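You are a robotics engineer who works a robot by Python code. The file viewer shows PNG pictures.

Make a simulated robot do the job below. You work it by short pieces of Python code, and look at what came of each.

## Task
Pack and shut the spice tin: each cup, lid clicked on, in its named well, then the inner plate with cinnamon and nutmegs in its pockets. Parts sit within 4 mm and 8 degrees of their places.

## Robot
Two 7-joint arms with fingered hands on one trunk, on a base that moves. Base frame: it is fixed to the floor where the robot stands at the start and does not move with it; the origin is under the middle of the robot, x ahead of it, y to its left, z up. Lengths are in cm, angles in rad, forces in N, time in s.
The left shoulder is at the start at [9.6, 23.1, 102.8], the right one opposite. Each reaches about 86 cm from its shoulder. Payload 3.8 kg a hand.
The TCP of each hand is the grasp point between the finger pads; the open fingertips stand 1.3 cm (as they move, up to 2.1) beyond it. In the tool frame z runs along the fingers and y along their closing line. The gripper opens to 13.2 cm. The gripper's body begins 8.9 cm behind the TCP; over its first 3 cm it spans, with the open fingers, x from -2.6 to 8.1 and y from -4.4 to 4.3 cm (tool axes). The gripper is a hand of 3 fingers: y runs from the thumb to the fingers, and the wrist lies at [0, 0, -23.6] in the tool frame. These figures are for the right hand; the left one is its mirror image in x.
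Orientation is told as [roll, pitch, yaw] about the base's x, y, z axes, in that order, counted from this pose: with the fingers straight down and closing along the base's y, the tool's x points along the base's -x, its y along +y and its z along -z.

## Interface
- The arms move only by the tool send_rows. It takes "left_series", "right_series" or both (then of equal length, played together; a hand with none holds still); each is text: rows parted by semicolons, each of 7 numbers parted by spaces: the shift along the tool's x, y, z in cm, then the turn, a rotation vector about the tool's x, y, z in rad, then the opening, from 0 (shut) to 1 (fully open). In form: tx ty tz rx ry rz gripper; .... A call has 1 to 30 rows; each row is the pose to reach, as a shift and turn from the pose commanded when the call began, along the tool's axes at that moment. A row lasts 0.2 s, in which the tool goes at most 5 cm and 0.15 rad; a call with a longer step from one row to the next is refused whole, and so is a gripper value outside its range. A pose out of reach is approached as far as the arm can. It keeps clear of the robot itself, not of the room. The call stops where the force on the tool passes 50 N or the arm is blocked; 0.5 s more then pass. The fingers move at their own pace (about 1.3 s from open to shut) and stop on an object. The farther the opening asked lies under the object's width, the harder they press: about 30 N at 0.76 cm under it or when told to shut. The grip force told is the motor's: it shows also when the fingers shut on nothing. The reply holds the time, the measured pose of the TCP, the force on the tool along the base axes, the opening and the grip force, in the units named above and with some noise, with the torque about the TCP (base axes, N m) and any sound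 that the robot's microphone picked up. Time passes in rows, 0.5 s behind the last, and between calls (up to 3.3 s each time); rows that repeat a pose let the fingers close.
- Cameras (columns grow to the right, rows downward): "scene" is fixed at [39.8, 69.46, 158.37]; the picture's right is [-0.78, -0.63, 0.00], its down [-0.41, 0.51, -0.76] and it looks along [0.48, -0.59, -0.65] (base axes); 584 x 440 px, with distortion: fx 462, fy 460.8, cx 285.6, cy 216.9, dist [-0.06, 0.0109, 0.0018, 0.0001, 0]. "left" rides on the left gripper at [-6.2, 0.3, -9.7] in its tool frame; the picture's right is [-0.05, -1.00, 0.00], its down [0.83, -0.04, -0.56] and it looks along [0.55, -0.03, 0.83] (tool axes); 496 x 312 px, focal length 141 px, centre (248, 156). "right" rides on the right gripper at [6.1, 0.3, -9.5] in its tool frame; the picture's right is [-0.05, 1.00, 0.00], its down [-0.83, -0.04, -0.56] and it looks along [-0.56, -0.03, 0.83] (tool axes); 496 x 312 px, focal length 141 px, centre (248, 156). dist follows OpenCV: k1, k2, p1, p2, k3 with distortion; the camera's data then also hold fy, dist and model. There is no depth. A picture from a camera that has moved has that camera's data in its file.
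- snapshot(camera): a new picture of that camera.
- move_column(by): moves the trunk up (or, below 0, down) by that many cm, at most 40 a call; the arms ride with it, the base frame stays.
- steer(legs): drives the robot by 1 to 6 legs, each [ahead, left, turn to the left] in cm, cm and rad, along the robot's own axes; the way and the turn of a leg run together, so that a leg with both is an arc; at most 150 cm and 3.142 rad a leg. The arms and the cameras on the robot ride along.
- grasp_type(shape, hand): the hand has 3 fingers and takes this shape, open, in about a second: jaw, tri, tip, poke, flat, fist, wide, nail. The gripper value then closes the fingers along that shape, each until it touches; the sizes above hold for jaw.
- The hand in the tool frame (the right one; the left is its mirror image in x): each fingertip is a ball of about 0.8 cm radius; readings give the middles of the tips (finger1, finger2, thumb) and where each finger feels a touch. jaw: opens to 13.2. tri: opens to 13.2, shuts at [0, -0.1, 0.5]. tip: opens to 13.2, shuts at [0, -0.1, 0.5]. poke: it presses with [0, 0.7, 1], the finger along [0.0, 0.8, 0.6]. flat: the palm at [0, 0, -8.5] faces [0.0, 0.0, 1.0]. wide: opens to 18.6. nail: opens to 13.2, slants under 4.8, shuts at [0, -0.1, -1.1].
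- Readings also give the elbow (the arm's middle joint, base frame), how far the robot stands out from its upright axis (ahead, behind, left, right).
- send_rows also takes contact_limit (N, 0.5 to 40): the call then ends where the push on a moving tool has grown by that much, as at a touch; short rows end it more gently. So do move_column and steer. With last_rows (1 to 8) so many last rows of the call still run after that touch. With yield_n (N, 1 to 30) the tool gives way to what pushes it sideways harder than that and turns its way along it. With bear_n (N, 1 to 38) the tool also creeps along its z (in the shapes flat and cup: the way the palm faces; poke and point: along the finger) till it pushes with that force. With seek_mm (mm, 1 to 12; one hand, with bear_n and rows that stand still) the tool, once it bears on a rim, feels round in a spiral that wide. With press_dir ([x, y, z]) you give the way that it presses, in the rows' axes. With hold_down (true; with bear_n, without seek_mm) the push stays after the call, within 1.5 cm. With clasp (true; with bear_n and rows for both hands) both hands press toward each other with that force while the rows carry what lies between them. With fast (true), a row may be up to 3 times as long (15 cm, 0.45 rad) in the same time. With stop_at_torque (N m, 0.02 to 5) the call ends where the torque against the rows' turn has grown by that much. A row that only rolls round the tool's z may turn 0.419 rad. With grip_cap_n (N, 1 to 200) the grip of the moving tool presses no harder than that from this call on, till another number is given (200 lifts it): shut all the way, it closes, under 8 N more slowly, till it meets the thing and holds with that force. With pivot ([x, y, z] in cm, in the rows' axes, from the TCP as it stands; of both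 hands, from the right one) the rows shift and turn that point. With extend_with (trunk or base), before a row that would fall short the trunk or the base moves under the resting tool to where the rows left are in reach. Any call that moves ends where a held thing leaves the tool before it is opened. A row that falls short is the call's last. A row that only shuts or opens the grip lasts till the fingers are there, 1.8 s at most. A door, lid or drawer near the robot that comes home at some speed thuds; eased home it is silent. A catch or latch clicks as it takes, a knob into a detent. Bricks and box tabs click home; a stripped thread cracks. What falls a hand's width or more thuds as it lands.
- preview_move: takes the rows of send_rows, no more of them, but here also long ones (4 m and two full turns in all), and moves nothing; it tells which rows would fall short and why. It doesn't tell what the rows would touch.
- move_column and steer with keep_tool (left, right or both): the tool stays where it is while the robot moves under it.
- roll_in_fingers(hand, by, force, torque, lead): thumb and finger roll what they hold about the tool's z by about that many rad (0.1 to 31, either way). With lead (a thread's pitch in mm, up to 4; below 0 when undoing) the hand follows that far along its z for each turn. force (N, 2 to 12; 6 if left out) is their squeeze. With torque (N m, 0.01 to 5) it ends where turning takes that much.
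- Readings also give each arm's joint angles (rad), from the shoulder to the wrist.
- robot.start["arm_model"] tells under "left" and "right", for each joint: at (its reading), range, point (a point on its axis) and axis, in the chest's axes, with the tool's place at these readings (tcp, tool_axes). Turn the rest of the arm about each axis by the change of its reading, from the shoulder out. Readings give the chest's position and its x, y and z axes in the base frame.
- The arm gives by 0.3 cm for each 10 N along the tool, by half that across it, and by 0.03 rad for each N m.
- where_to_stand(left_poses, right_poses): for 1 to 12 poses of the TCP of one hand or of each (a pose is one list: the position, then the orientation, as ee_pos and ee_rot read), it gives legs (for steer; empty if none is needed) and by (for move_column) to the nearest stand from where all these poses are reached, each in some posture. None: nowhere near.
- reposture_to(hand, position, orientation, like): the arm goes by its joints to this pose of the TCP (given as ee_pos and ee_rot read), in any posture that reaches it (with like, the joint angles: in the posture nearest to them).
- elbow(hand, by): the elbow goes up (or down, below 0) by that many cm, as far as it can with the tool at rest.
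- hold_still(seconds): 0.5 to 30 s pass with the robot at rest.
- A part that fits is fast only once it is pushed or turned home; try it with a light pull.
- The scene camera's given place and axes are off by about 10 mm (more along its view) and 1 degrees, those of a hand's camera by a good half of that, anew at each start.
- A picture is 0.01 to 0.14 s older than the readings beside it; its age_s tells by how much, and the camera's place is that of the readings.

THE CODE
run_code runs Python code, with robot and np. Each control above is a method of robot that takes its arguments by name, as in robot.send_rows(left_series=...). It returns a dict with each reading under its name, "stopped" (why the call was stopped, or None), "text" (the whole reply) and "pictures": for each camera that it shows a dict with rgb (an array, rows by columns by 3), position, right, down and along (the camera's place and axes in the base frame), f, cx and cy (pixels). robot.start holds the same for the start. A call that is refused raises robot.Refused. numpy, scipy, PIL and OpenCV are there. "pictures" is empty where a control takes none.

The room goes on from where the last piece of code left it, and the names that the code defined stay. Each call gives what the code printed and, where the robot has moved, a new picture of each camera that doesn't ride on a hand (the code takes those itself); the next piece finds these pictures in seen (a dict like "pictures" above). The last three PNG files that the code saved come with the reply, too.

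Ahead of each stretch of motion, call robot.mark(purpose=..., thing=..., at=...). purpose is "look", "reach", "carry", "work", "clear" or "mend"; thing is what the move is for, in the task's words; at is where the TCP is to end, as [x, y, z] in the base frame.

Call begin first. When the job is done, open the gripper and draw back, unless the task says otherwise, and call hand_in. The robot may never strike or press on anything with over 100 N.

Request:
begin()

```text
The code runs in /workdir/runs/start0.
time: 0.0
left_ee_pos: [45.85, 18.43, 113.57]
left_ee_rot: [0.0, 0.0, 0.001]
left_ft_force: [-0.2, 0.6, -0.6]
left_wrist_torque: [-0.01, 0.01, 0.04]
left_finger_gap: 13.18
left_grip_force: 0.1
left_shape: jaw
left_fingertips: [[-1.21, 7.37, 0.48], [1.19, 7.35, 0.49], [0.04, -7.49, 0.39]]
left_joint angles: [2.869, 1.19, -1.543, 1.452, -0.918, 2.011, -0.59]
left_elbow: [29.29, 38.68, 123.1]
right_ee_pos: [41.29, -14.9, 114.63]
right_ee_rot: [0.001, 0.0, -0.001]
right_ft_force: [-0.2, 0.6, 0.1]
right_wrist_torque: [-0.01, 0.0, 0.0]
right_finger_gap: 13.18
right_grip_force: 0.1
right_shape: jaw
right_fingertips: [[1.28, 7.4, 0.53], [-1.25, 7.34, 0.55], [0.0, -7.48, 0.46]]
right_joint angles: [2.885, 1.166, -1.445, 1.562, 2.306, -2.011, -0.398]
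right_elbow: [29.14, -38.37, 123.75]
trunk travel left (down, up): [-30.8, 17.4]
robot x, y, heading: [0.23, 0.03, 0.003]
stands out: [54.6, 28.8, 45.8, 44.8]
chest position: [5.48, -0.12, 100.93]
chest axes: [[0.8477, 0.0, -0.5305], [0.0, 1.0, 0.0], [0.5305, 0.0, 0.8477]]
at 0 s; pictures: scene
```

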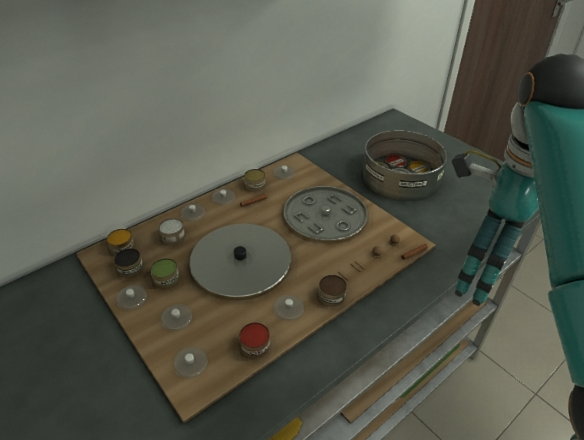

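```python
import numpy as np, cv2, json
from PIL import Image
print(robot.start.keys())
print(robot.start['text'] if 'text' in robot.start else '')
print(robot.start['arm_model'])
s=robot.snapshot(camera='scene')
print(s['text'])
p=s['pictures']['scene']
print({k:v for k,v in p.items() if k!='rgb'})
Image.fromarray(p['rgb']).resize((1752,1320),Image.LANCZOS).save('scene.png')
for c in ['left','right']:
    s=robot.snapshot(camera=c)
    p=s['pictures'][c]
    print({k:v for k,v in p.items() if k!='rgb'})
    Image.fromarray(p['rgb']).resize((1488,936),Image.LANCZOS).save(c+'.png')
```

```text
dict_keys(['stopped', 'text', 'time', 'left_ee_pos', 'left_ee_rot', 'left_ft_force', 'left_wrist_torque', 'left_finger_gap', 'left_grip_force', 'left_shape', 'left_fingertips', 'left_joint angles', 'left_elbow', 'right_ee_pos', 'right_ee_rot', 'right_ft_force', 'right_wrist_torque', 'right_finger_gap', 'right_grip_force', 'right_shape', 'right_fingertips', 'right_joint angles', 'right_elbow', 'trunk travel left (down, up)', 'robot x, y, heading', 'stands out', 'chest position', 'chest axes', 'pictures', 'arm_model'])
time: 0.0
left_ee_pos: [45.85, 18.43, 113.57]
left_ee_rot: [0.0, 0.0, 0.001]
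left_ft_force: [-0.2, 0.6, -0.6]
left_wrist_torque: [-0.01, 0.01, 0.04]
left_finger_gap: 13.18
left_grip_force: 0.1
left_shape: jaw
left_fingertips: [[-1.21, 7.37, 0.48], [1.19, 7.35, 0.49], [0.04, -7.49, 0.39]]
left_joint angles: [2.869, 1.19, -1.543, 1.452, -0.918, 2.011, -0.59]
left_elbow: [29.29, 38.68, 123.1]
right_ee_pos: [41.29, -14.9, 114.63]
right_ee_rot: [0.001, 0.0, -0.001]
right_ft_force: [-0.2, 0.6, 0.1]
right_wrist_torque: [-0.01, 0.0, 0.0]
right_finger_gap: 13.18
right_grip_force: 0.1
right_shape: jaw
right_fingertips: [[1.28, 7.4, 0.53], [-1.25, 7.34, 0.55], [0.0, -7.48, 0.46]]
right_joint angles: [2.885, 1.166, -1.445, 1.562, 2.306, -2.011, -0.398]
right_elbow: [29.14, -38.37, 123.75]
trunk travel left (down, up): [-30.8, 17.4]
robot x, y, heading: [0.23, 0.03, 0.003]
stands out: [54.6, 28.8, 45.8, 44.8]
chest position: [5.48, -0.12, 100.93]
chest axes: [[0.8477, 0.0, -0.5305], [0.0, 1.0, 0.0], [0.5305, 0.0, 0.8477]]
{'left': {'at': [2.86984, 1.19049, -1.54374, 1.45211, -0.91822, 2.00992, -0.58922], 'range': [[-1.15192, 2.96706], [-0.40143, 2.56563], [-2.56563, 2.56563], [0.03491, 2.51327], [-2.86234, 2.86234], [-2.00713, 2.00713], [-3.00197, 3.00197]], 'point': [[2.0, 17.39, 0.0], [2.55, 23.11, 3.83], [4.18, 28.56, 11.65], [8.53, 38.84, 31.48], [10.88, 33.63, 39.65], [14.95, 18.42, 52.37], [17.87, 18.41, 47.71]], 'axis': [[0.0, -0.9553, -0.2955], [-0.9633, -0.0793, 0.2564], [-0.1688, -0.5636, -0.8086], [0.9686, 0.057, -0.242], [-0.2012, 0.7515, -0.6283], [0.7042, 0.5568, 0.4405], [-0.5307, 0.0007, 0.8476]], 'slides': [False, False, False, False, False, False, False], 'tcp': [27.49, 18.4, 32.34], 'tool_axes': [[-0.8476, -0.0013, -0.5307], [-0.0007, 1.0, -0.0013], [0.5307, -0.0007, -0.8476]]}, 'right': {'at': [2.88573, 1.1664, -1.44496, 1.56137, 2.30575,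 -2.0101, -0.39828], 'range': [[-1.15192, 2.96706], [-0.40143, 2.56563], [-2.56563, 2.56563], [0.03491, 2.51327], [-2.86234, 2.86234], [-2.00713, 2.00713], [-3.00197, 3.00197]], 'point': [[2.0, -17.39, 0.0], [2.52, -23.11, 3.83], [4.1, -28.36, 11.8], [8.01, -38.12, 31.98], [9.17, -31.81, 39.61], [10.62, -14.93, 50.68], [13.54, -14.93, 46.02]], 'axis': [[0.0, -0.9553, 0.2955], [0.9674, -0.0748, -0.2418], [0.1639, -0.5428, 0.8237], [-0.984, -0.0308, 0.1755], [0.0715, 0.8341, 0.5469], [0.781, -0.3879, 0.4895], [0.5312, 0.0002, -0.8473]], 'slides': [False, False, False, False, False, False, False], 'tcp': [23.17, -14.92, 30.66], 'tool_axes': [[-0.8473, 0.0001, -0.5312], [-0.0001, 1.0, 0.0002], [0.5312, 0.0002, -0.8473]]}}
taken
{'position': array([ 39.8 ,  69.46, 158.37]), 'right': array([-0.7767, -0.6298,  0.    ]), 'down': array([-0.4105,  0.5063, -0.7584]), 'along': array([ 0.4777, -0.5891, -0.6518]), 'f': 462.0, 'cx': 285.6, 'cy': 216.9, 'fy': 460.8, 'dist': array([-0.06  ,  0.0109,  0.0018,  0.0001,  0.    ]), 'model': 'radial', 'age_s': 0.029}
{'position': array([ 51.94,  18.72, 123.38]), 'right': array([ 0.053 , -0.9986,  0.0013]), 'down': array([-0.8301, -0.0433,  0.556 ]), 'along': array([-0.5551, -0.0305, -0.8313]), 'f': 141.4, 'cx': 248.0, 'cy': 156.0, 'age_s': 0.047}
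{'position': array([ 35.03, -14.73, 124.02]), 'right': array([ 5.250e-02,  9.986e-01, -4.000e-04]), 'down': array([ 0.8305, -0.0435,  0.5553]), 'along': array([ 0.5544, -0.0296, -0.8317]), 'f': 141.4, 'cx': 248.0, 'cy': 156.0, 'age_s': 0.036}
at 0 s; pictures: scene.png, left.png, right.png
```

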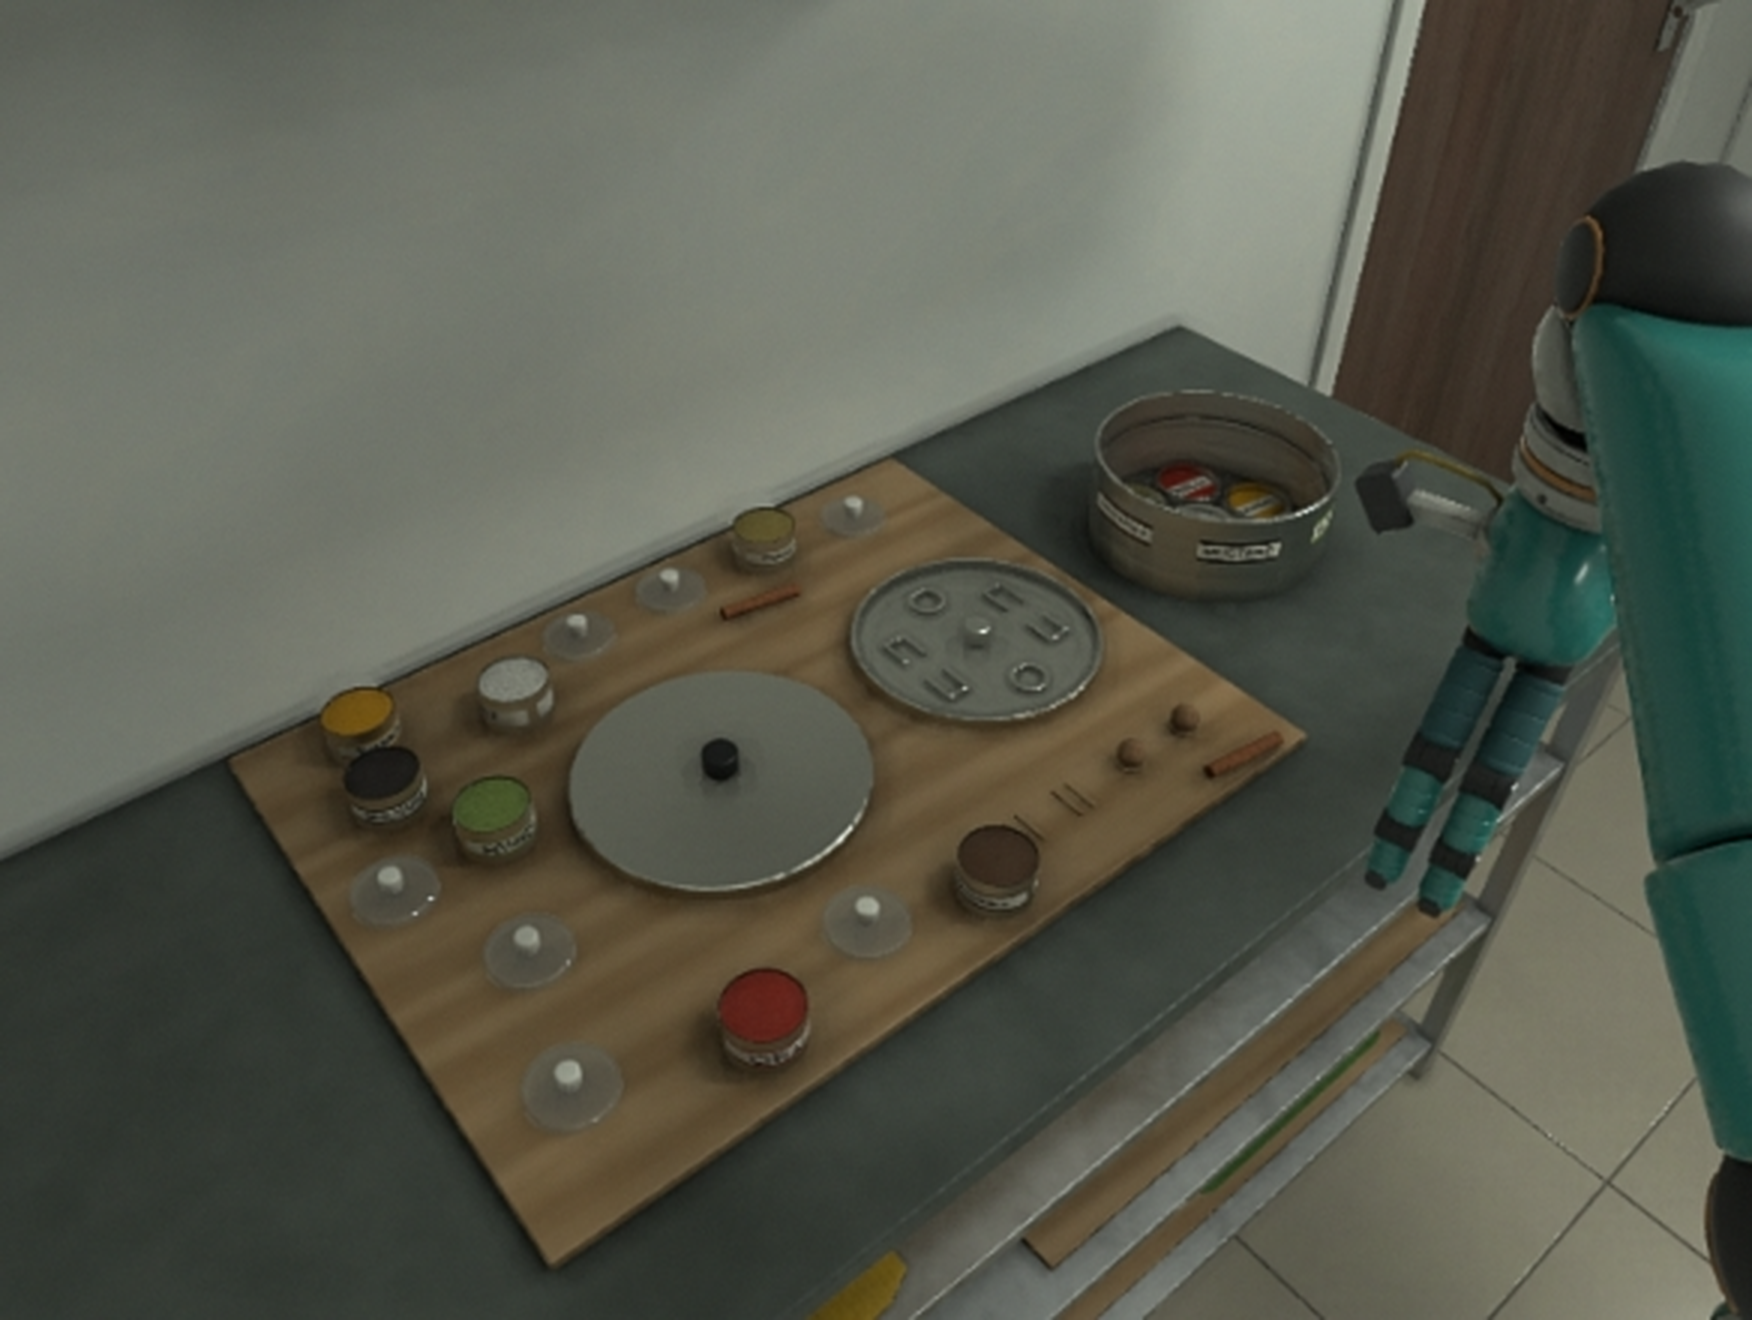

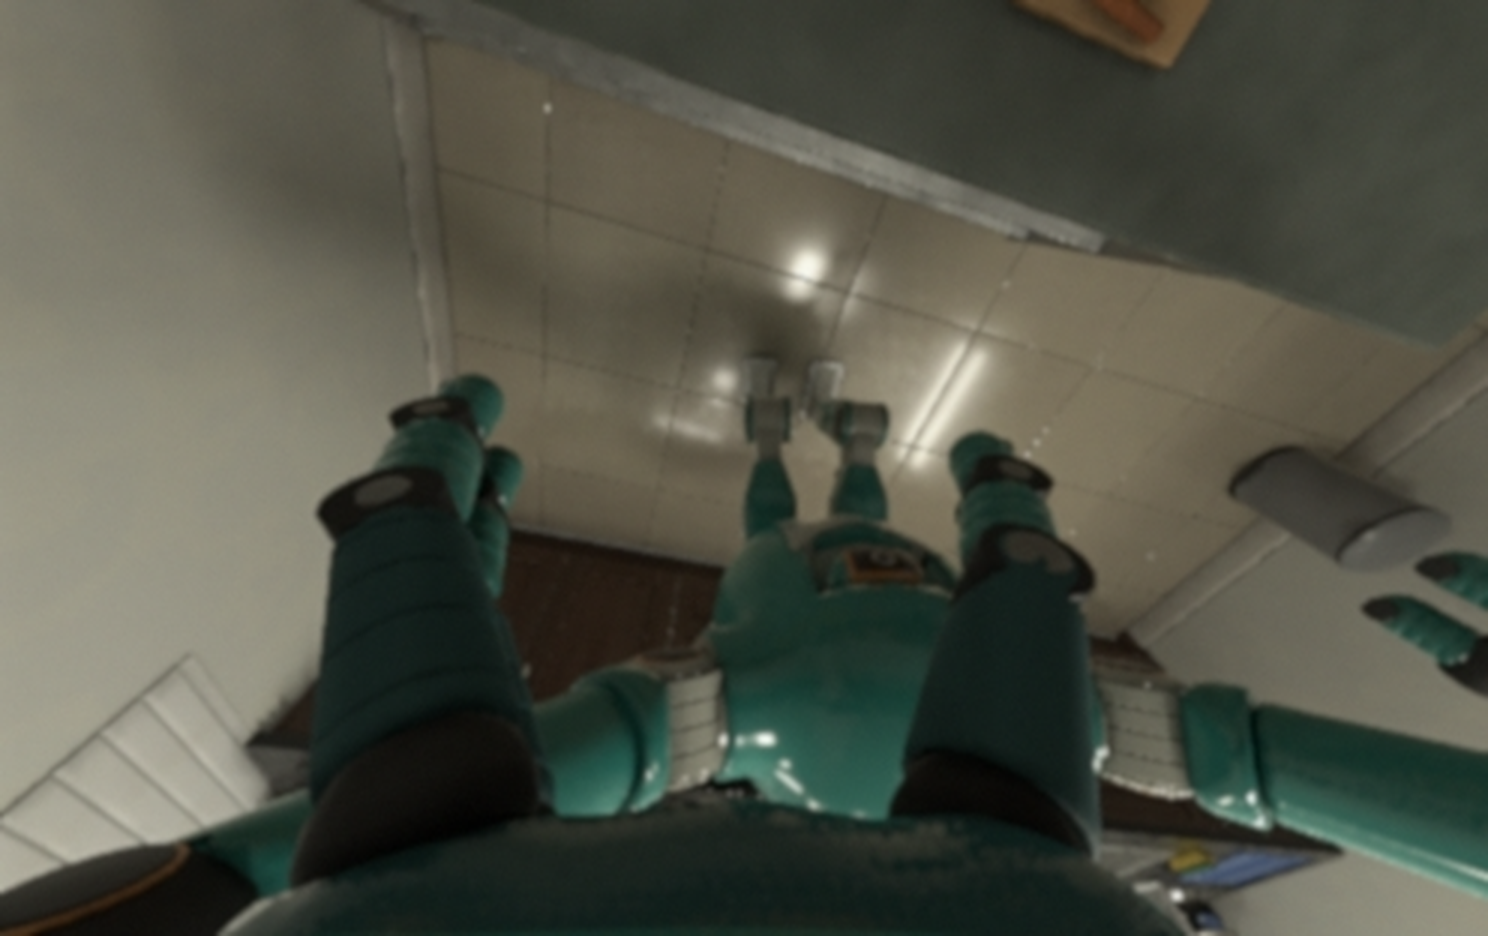

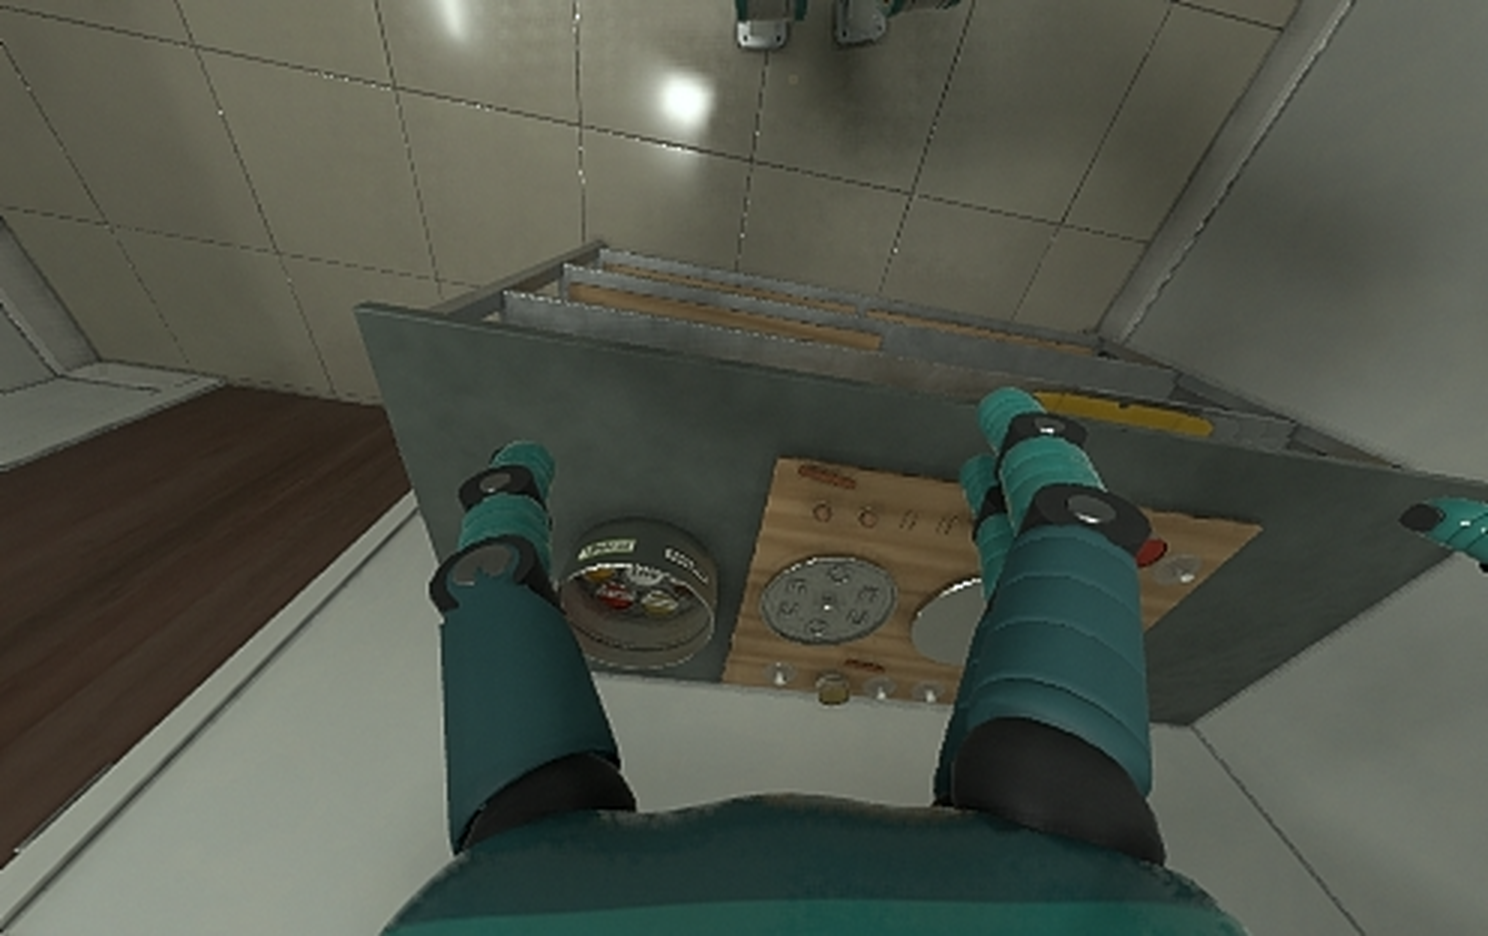

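```python
def snap(cam,n=6):
    ims=[];
    for i in range(n):
        s=robot.snapshot(camera=cam); p=s['pictures'][cam]; ims.append(p['rgb'].astype(np.float32))
    q=dict(p); q['rgb']=np.mean(ims,0); q['last']=s
    return q
def crop(p,x0,y0,x1,y1,sc,name,gain=1.0,grid=0):
    im=np.clip(p['rgb']*gain,0,255).astype(np.uint8)[y0:y1,x0:x1]
    im=cv2.resize(im,None,fx=sc,fy=sc,interpolation=cv2.INTER_CUBIC)
    if grid:
        for x in range((x0//grid+1)*grid,x1,grid):
            X=int((x-x0+.5)*sc); cv2.line(im,(X,0),(X,8),(255,255,0),1); cv2.putText(im,str(x),(X-10,20),0,.4,(255,255,0),1)
        for y in range((y0//grid+1)*grid,y1,grid):
            Y=int((y-y0+.5)*sc); cv2.line(im,(0,Y),(8,Y),(255,255,0),1); cv2.putText(im,str(y),(10,Y+4),0,.4,(255,255,0),1)
    Image.fromarray(im).save(name); return im
S0=snap('scene',12); R0=snap('right',12)
print(S0['last']['text'])
crop(S0,350,115,460,210,12,'a.png',1.5,10)
crop(S0,270,150,450,320,8,'b.png',1.5,10)
crop(S0,70,160,310,430,5,'c.png',1.5,10)
```

```text
taken
at 0 s; pictures: a.png, b.png, c.png
```

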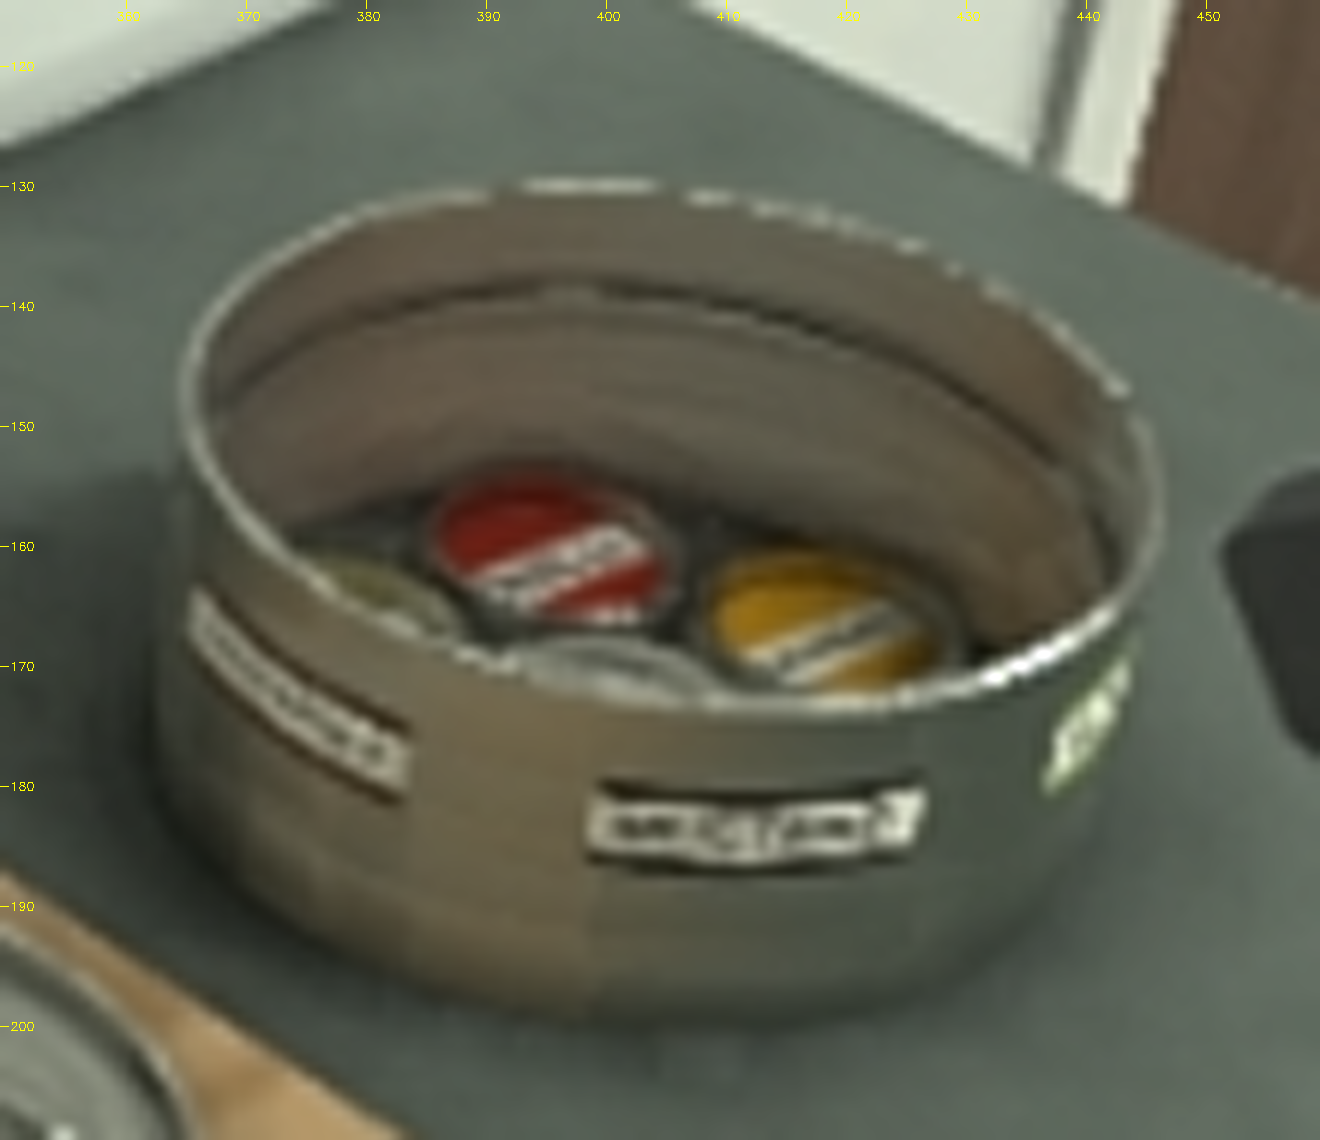

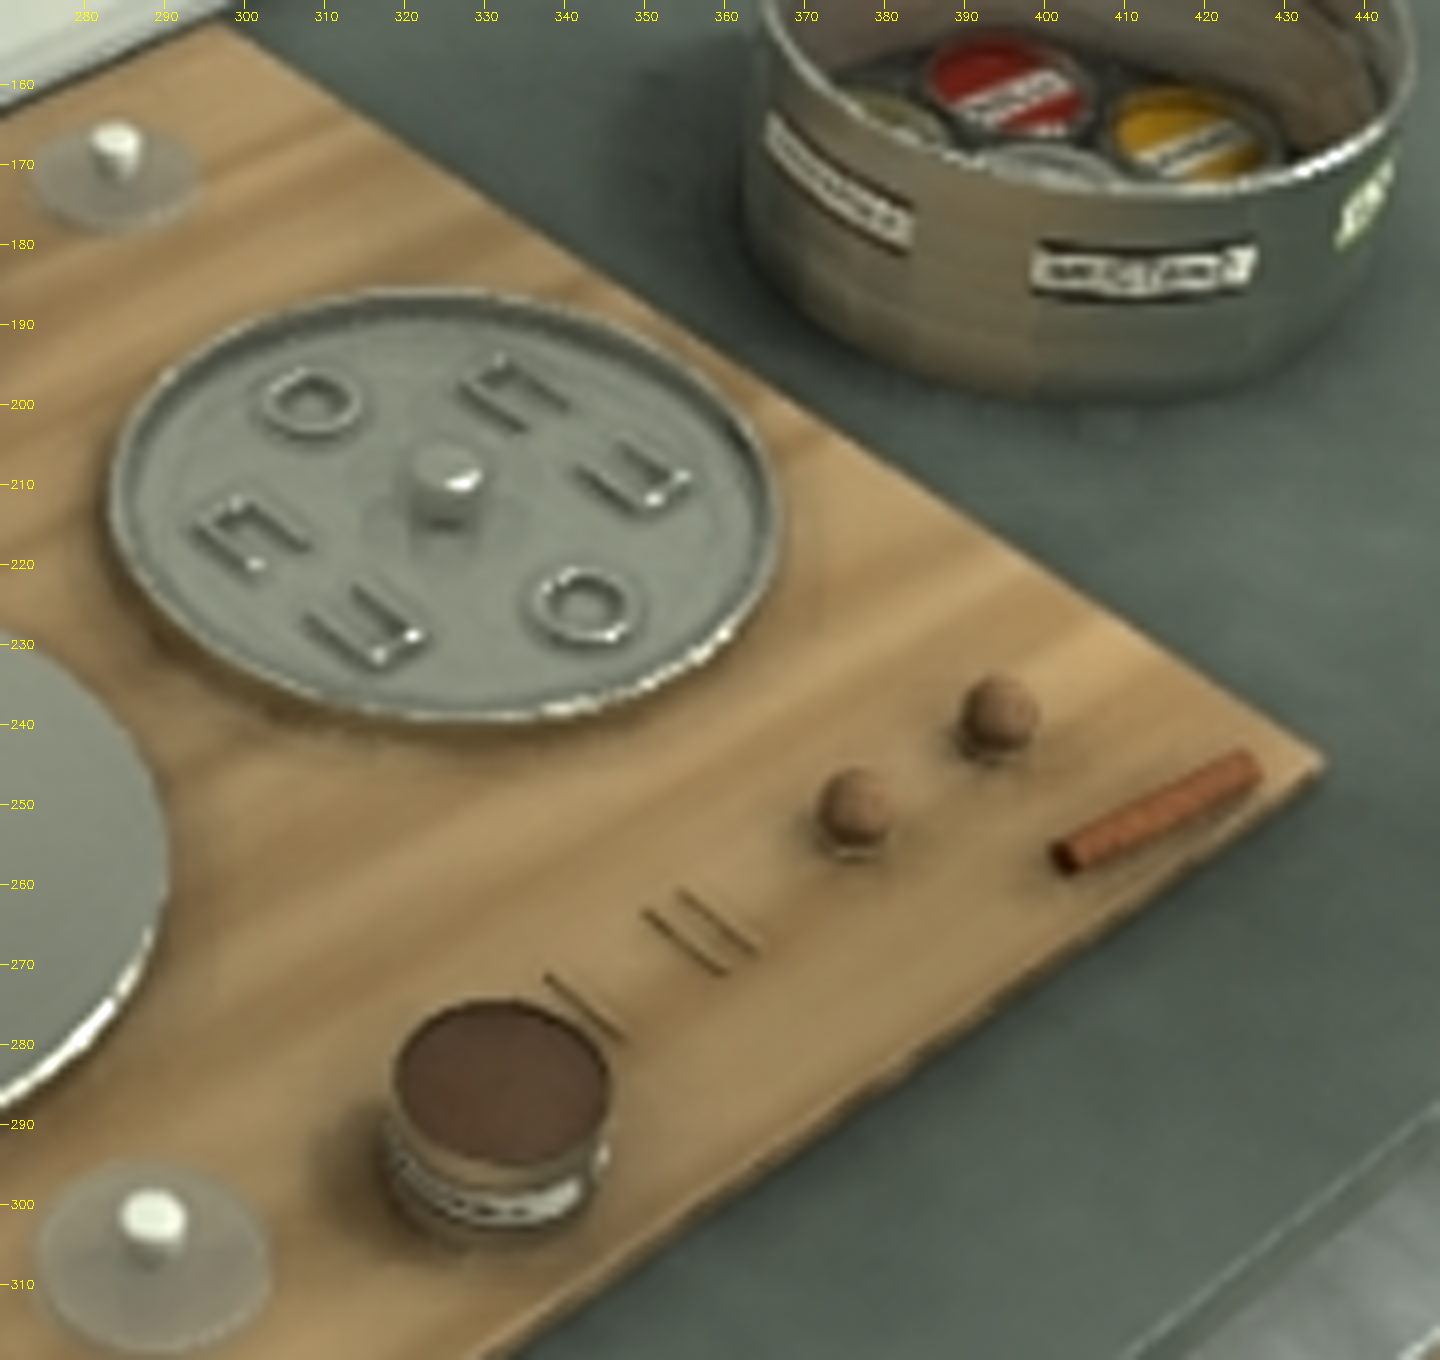

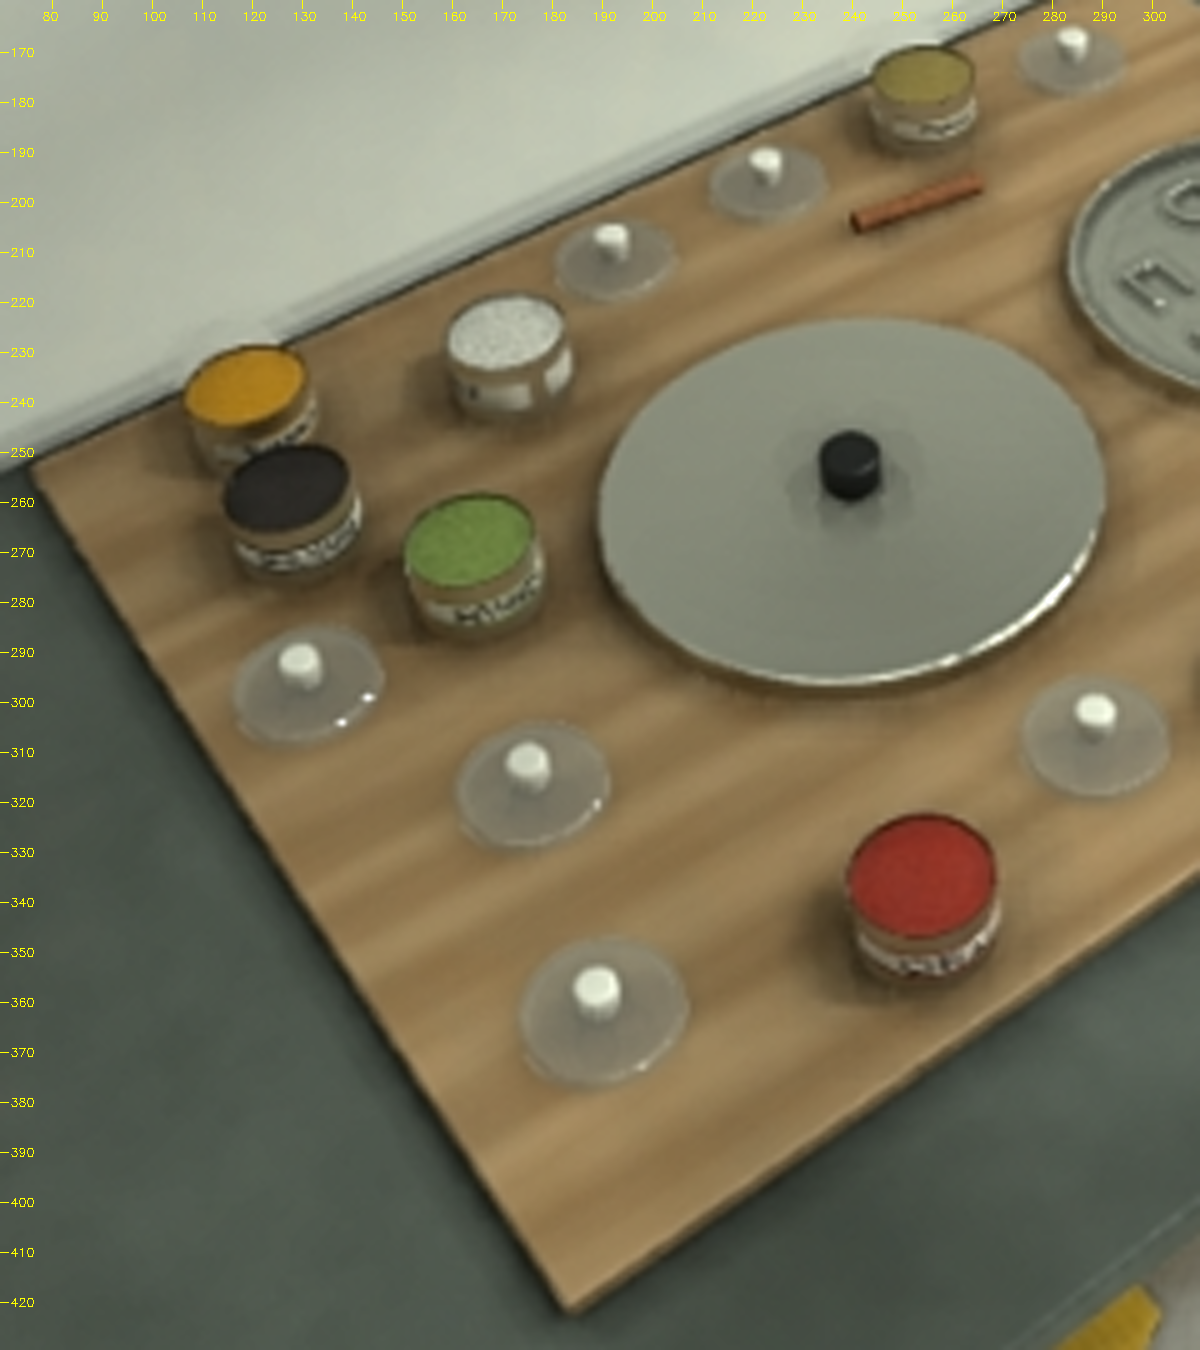

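```python
crop(R0,175,140,335,245,9,'a.png',1.5,10)
crop(R0,330,140,440,245,9,'b.png',1.5,10)
L0=snap('left',8)
crop(L0,320,0,496,130,8,'c.png',1.5,10)
```

```text
at 0 s; pictures: a.png, b.png, c.png
```

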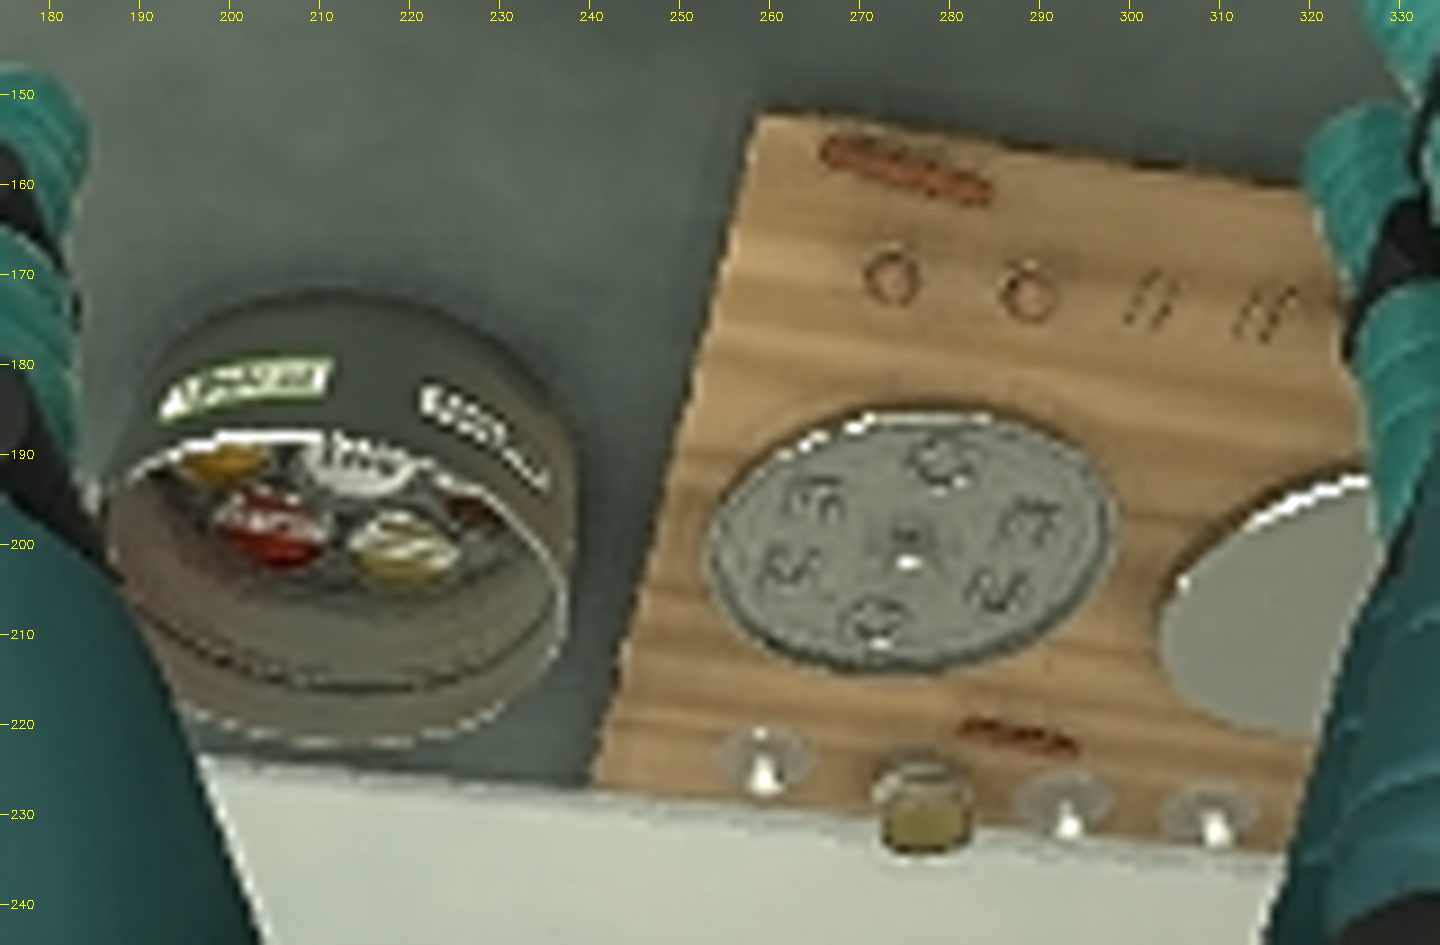

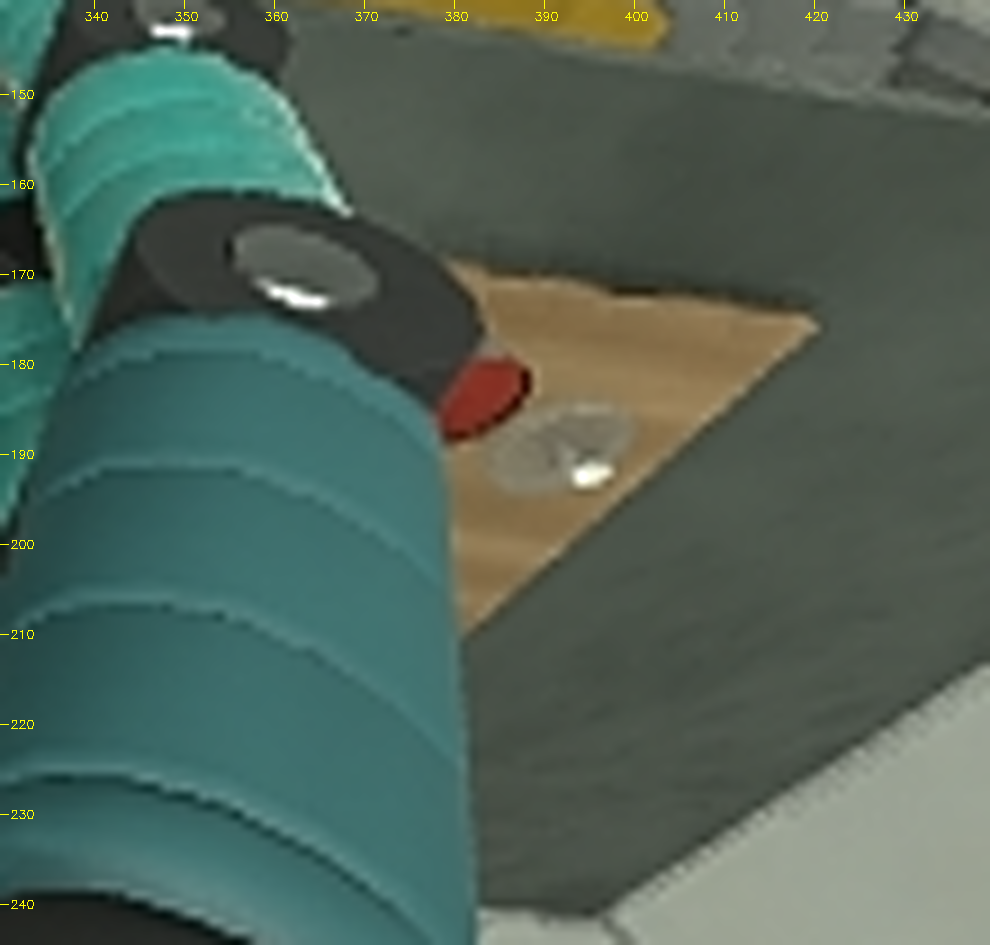

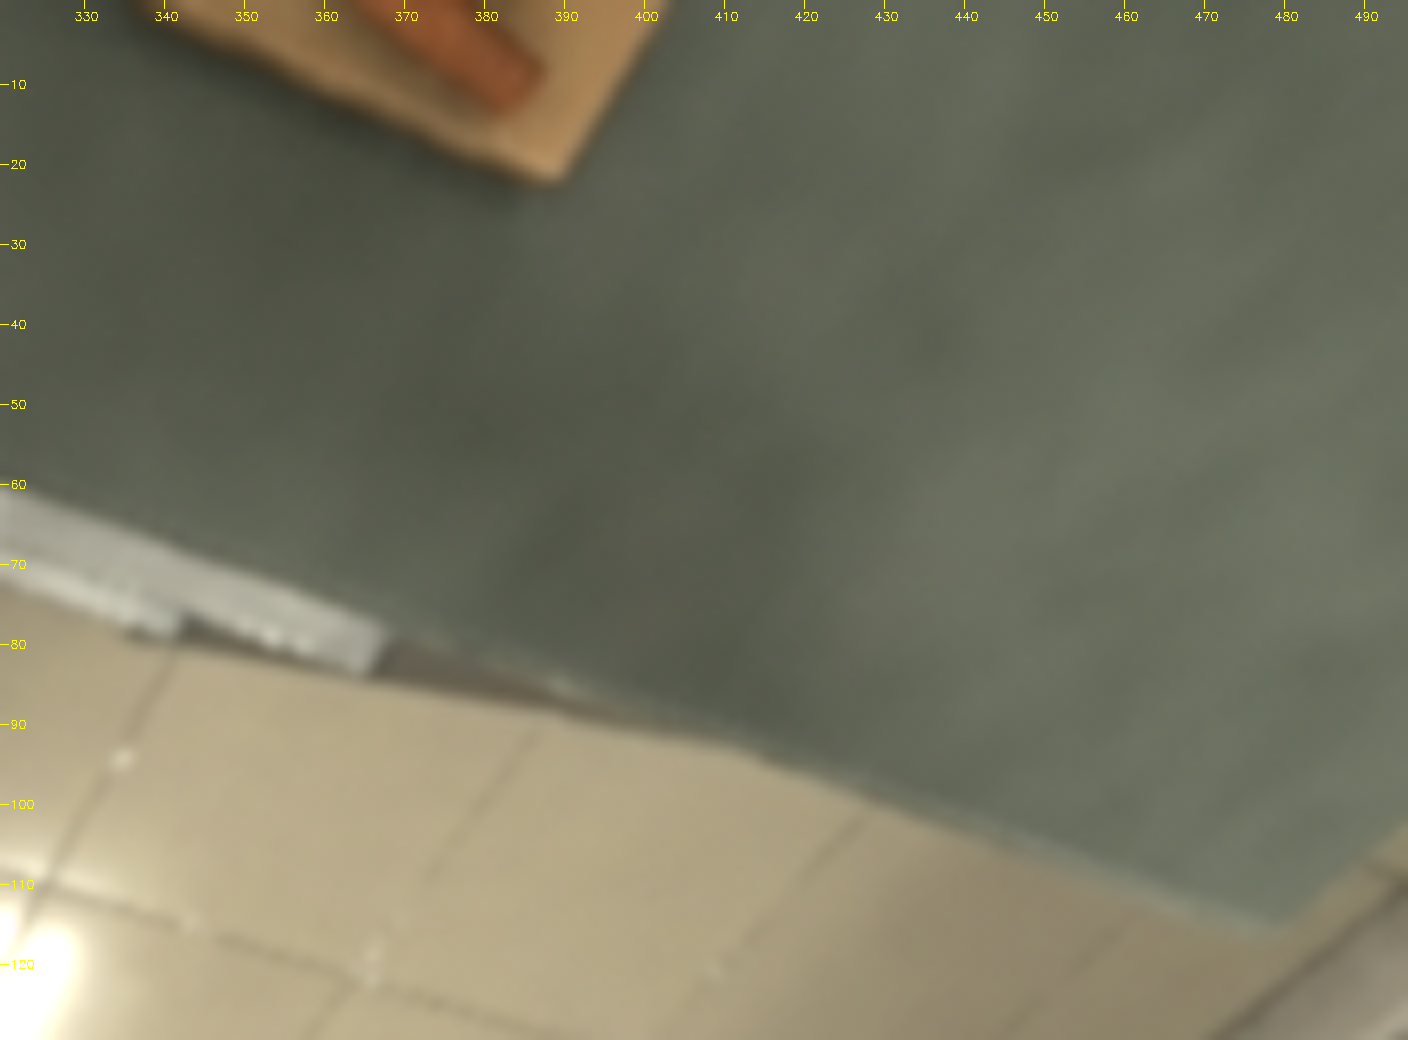

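```python
def ray(p,u,v):
    fx=p['f']; fy=p.get('fy',fx)
    x=(u-p['cx'])/fx; y=(v-p['cy'])/fy
    if 'dist' in p:
        K=np.array([[fx,0,p['cx']],[0,fy,p['cy']],[0,0,1.]])
        x,y=cv2.undistortPoints(np.array([[[u,v]]],float),K,np.array(p['dist']))[0,0]
    d=np.array(p['along'])+x*np.array(p['right'])+y*np.array(p['down'])
    return np.array(p['position'],float),d/np.linalg.norm(d)
def proj(p,X):
    X=np.atleast_2d(X)-p['position']
    z=X@p['along']; x=X@p['right']/z; y=X@p['down']/z
    if 'dist' in p:
        k1,k2,p1,p2,k3=p['dist']; r2=x*x+y*y; f=1+k1*r2+k2*r2*r2+k3*r2**3
        x,y=x*f+2*p1*x*y+p2*(r2+2*x*x), y*f+p1*(r2+2*y*y)+2*p2*x*y
    return np.stack([p['cx']+p['f']*x,p['cy']+p.get('fy',p['f'])*y],-1)
def onz(p,u,v,z):
    o,d=ray(p,u,v); return o+d*(z-o[2])/d[2]
def tri(*obs):
    A=np.zeros((3,3));b=np.zeros(3);rs=[]
    for p,u,v in obs:
        o,d=ray(p,u,v); M=np.eye(3)-np.outer(d,d); A+=M;b+=M@o; rs.append((o,M))
    X=np.linalg.solve(A,b); return X,[round(float(np.linalg.norm(M@(X-o))),2) for o,M in rs]
np.set_printoptions(precision=2,suppress=True,linewidth=160)
pts={'cornerNR':[(S0,435.3,244.7),(R0,258.7,152.3),(L0,389.3,22.5)],
'cornerNL':[(S0,183.5,421.5),(R0,420.8,175.3)],
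'cornerFR':[(S0,296.8,152.8),(R0,239.8,227.3)],
'nut1':[(S0,394.5,238.7),(R0,273.6,170.6)],
'nut2':[(S0,376.5,250.3),(R0,289,172.5)],
'plateknob':[(S0,325.5,208),(R0,275.3,201.8)],
'lidA':[(S0,283.8,167),(R0,259.4,226.3)],
'lidB':[(S0,222.5,191.5),(R0,293.3,231.3)],
'lidC':[(S0,191.7,206.5),(R0,309.7,232)],
'lidNL':[(S0,189,357),(R0,395,192)],
'cumin':[(S0,254,174.5),(R0,277.5,231)],
'stick1':[(S0,414,251),(R0,275.3,158.6)],
'stick2':[(S0,253,200),(R0,287.7,221.4)],
}
for k,o in pts.items(): print(k,*tri(*o))
```

```text
cornerNR [ 60.95 -12.11  82.84] [0.81, 0.37, 1.13]
cornerNL [76.27 52.26 81.21] [0.14, 0.14]
cornerFR [110.75 -23.56  82.02] [0.98, 0.98]
nut1 [69.02 -7.24 84.14] [0.42, 0.42]
nut2 [70.41 -1.44 83.93] [0.43, 0.43]
plateknob [87.57 -5.73 84.08] [0.95, 0.95]
lidA [107.04 -12.94  84.01] [1.08, 1.08]
lidB [112.89   5.39  83.75] [0.87, 0.87]
lidC [114.72  14.58  83.48] [0.93, 0.93]
lidNL [83.4  43.94 83.43] [0.11, 0.11]
cumin [109.75  -3.63  85.32] [1.13, 1.13]
stick1 [63.74 -6.84 83.86] [0.31, 0.31]
stick2 [105.31   1.89  82.56] [0.84, 0.84]
at 0 s; pictures: none, as the robot has not moved
```

```python
zb=82.0
def circ(p,pix,z):
    P=np.array([onz(p,u,v,z) for u,v in pix])[:,:2]
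    A=np.c_[2*P,np.ones(len(P))]; b=(P**2).sum(1); s=np.linalg.lstsq(A,b,rcond=None)[0]
    r=np.sqrt(s[2]+s[0]**2+s[1]**2); return s[:2],r,np.std(np.linalg.norm(P-s[:2],axis=1))
for k,uv in {'NR':(435.3,244.7),'NL':(183.5,421.5),'FR':(296.8,152.8),'FL':(75.5,253),'cFR':(393,108)}.items(): print(k,onz(S0,*uv,zb))
cupsS={'turmeric':(118.6,236.6),'mustard':(127,257.2),'green':(163.8,267.6),'salt':(170.7,226),'cumin':(254,174.5),'red':(254,334.5),'brown':(332.2,284.7)}
for k,uv in cupsS.items(): print(k,onz(S0,*uv,zb+3.5))
lidsS={'A':(283.8,167),'B':(222.5,191.5),'C':(191.7,206.5),'D':(129.5,291.5),'E':(175,311.5),'F':(189,357),'G':(288.6,301.5)}
for k,uv in lidsS.items(): print(k,onz(S0,*uv,zb+2))
print('tin',circ(S0,[(365,147),(398,130),(446,156),(416,173),(380,132.5),(433,138.5),(438,168.5),(380,165.5)],zb+8.5))
print('plate',circ(S0,[(283.5,212),(323,186),(366.7,213),(329,239)],zb+1))
print('biglid',circ(S0,[(189.3,263),(243,223),(290.6,257),(236,296.5)],zb+1))
print('lidG',circ(S0,[(274,306),(288,294.5),(303.3,307),(289,318.5)],zb+.3))
print('brown',circ(S0,[(318.7,284.5),(332,274.5),(345.8,285),(333,295)],zb+3.5))
print('stick',onz(S0,402.5,257,zb+.5),onz(S0,426,245.5,zb+.5))
print('stick2',onz(S0,240.5,204,zb+.5),onz(S0,265.5,196,zb+.5))
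print('counter edge R', onz(R0,119,101.5,zb-.6),onz(R0,470,154,zb-.6),onz(S0,450,286,zb-.6),onz(S0,275,425,zb-.6))
print('floor leg',onz(R0,200,81,0),onz(R0,367,111,0))
```

```text
NR [ 61.65 -14.15  82.  ]
NL [75.74 52.49 82.  ]
FR [111.97 -24.93  82.  ]
FL [125.97  41.65  82.  ]
cFR [103.61 -69.51  82.  ]
turmeric [118.93  33.47  85.5 ]
mustard [111.84  36.31  85.5 ]
green [103.02  33.16  85.5 ]
salt [112.31  23.35  85.5 ]
cumin [111.02  -4.75  85.5 ]
red [76.49 33.6  85.5 ]
brown [72.14 14.28 85.5 ]
A [108.38 -14.31  84.  ]
B [113.77   4.72  84.  ]
C [115.43  14.11  84.  ]
D [104.58  41.44  84.  ]
E [93.17 38.8  84.  ]
F [83.19 44.08 84.  ]
G [77.14 22.45 84.  ]
tin (array([ 81.81, -34.27]), np.float64(10.95293367945987), np.float64(0.10035090368530102))
plate (array([88.79, -6.85]), np.float64(10.526652770630829), np.float64(0.034296357626557805))
biglid (array([94.3 , 18.67]), np.float64(11.549871103089293), np.float64(0.06976938656119108))
lidG (array([77.21, 22.33]), np.float64(3.0717443973871665), np.float64(0.04618657579031939))
brown (array([72.16, 14.24]), np.float64(2.7972930133217573), np.float64(0.004877130550672455))
stick [65.65 -5.03 82.5 ] [ 63.12 -11.95  82.5 ]
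stick2 [107.79   4.27  82.5 ] [104.95  -2.39  82.5 ]
counter edge R [ 42.63 -52.4   81.4 ] [66.74 63.33 81.4 ] [53.57 -4.74 81.4 ] [63.61 42.95 81.4 ]
floor leg [ 45.61 -52.78   0.  ] [76.13 86.66  0.  ]
at 0 s; pictures: none, as the robot has not moved
```

```python
th=np.radians(-11.94)
U=np.array([np.cos(th),np.sin(th),0]);V=np.array([-np.sin(th),np.cos(th),0])
def ab(X): X=np.array(X,float); return np.array([X[0]*U[0]+X[1]*U[1],X[0]*V[0]+X[1]*V[1]])
def W(a,b,z): return a*U+b*V+np.array([0,0,z])
print('toes',onz(R0,254,16,3),onz(R0,287,14,3))
def wts(**k):
    try:
        r=robot.where_to_stand(**k); print(r['text'] if isinstance(r,dict) and 'text' in r else r)
    except Exception as e: print('ERR',e)
P=lambda a,b,z,yaw=0:[*map(float,W(a,b,z)),0,0,float(th+yaw)]
wts(right_poses=[P(109,8.4,84),P(109.6,18.3,87),P(87,-16.6,86),P(87,-16.6,100)])
wts(right_poses=[P(109,8.4,84)])
wts(right_poses=[P(109,57,84),P(68,48,84)])
wts(right_poses=[P(109,57,84),P(87,-16.6,86)])
wts(right_poses=[P(68,29,84),P(71,38,84),P(87,-16.6,86)])
crop(L0,150,90,400,312,5,'a.png',1.5,10)
```

```text
toes [11.76 -9.84  3.  ] [11.94 10.49  3.  ]
legs: None
by: None
legs: None
by: None
legs: None
by: None
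legs: None
by: None
legs: [[22.5, 7.5, 0.0], [0.0, 0.0, 0.524]]
by: 0.0
at 0 s; pictures: scene, a.png
```

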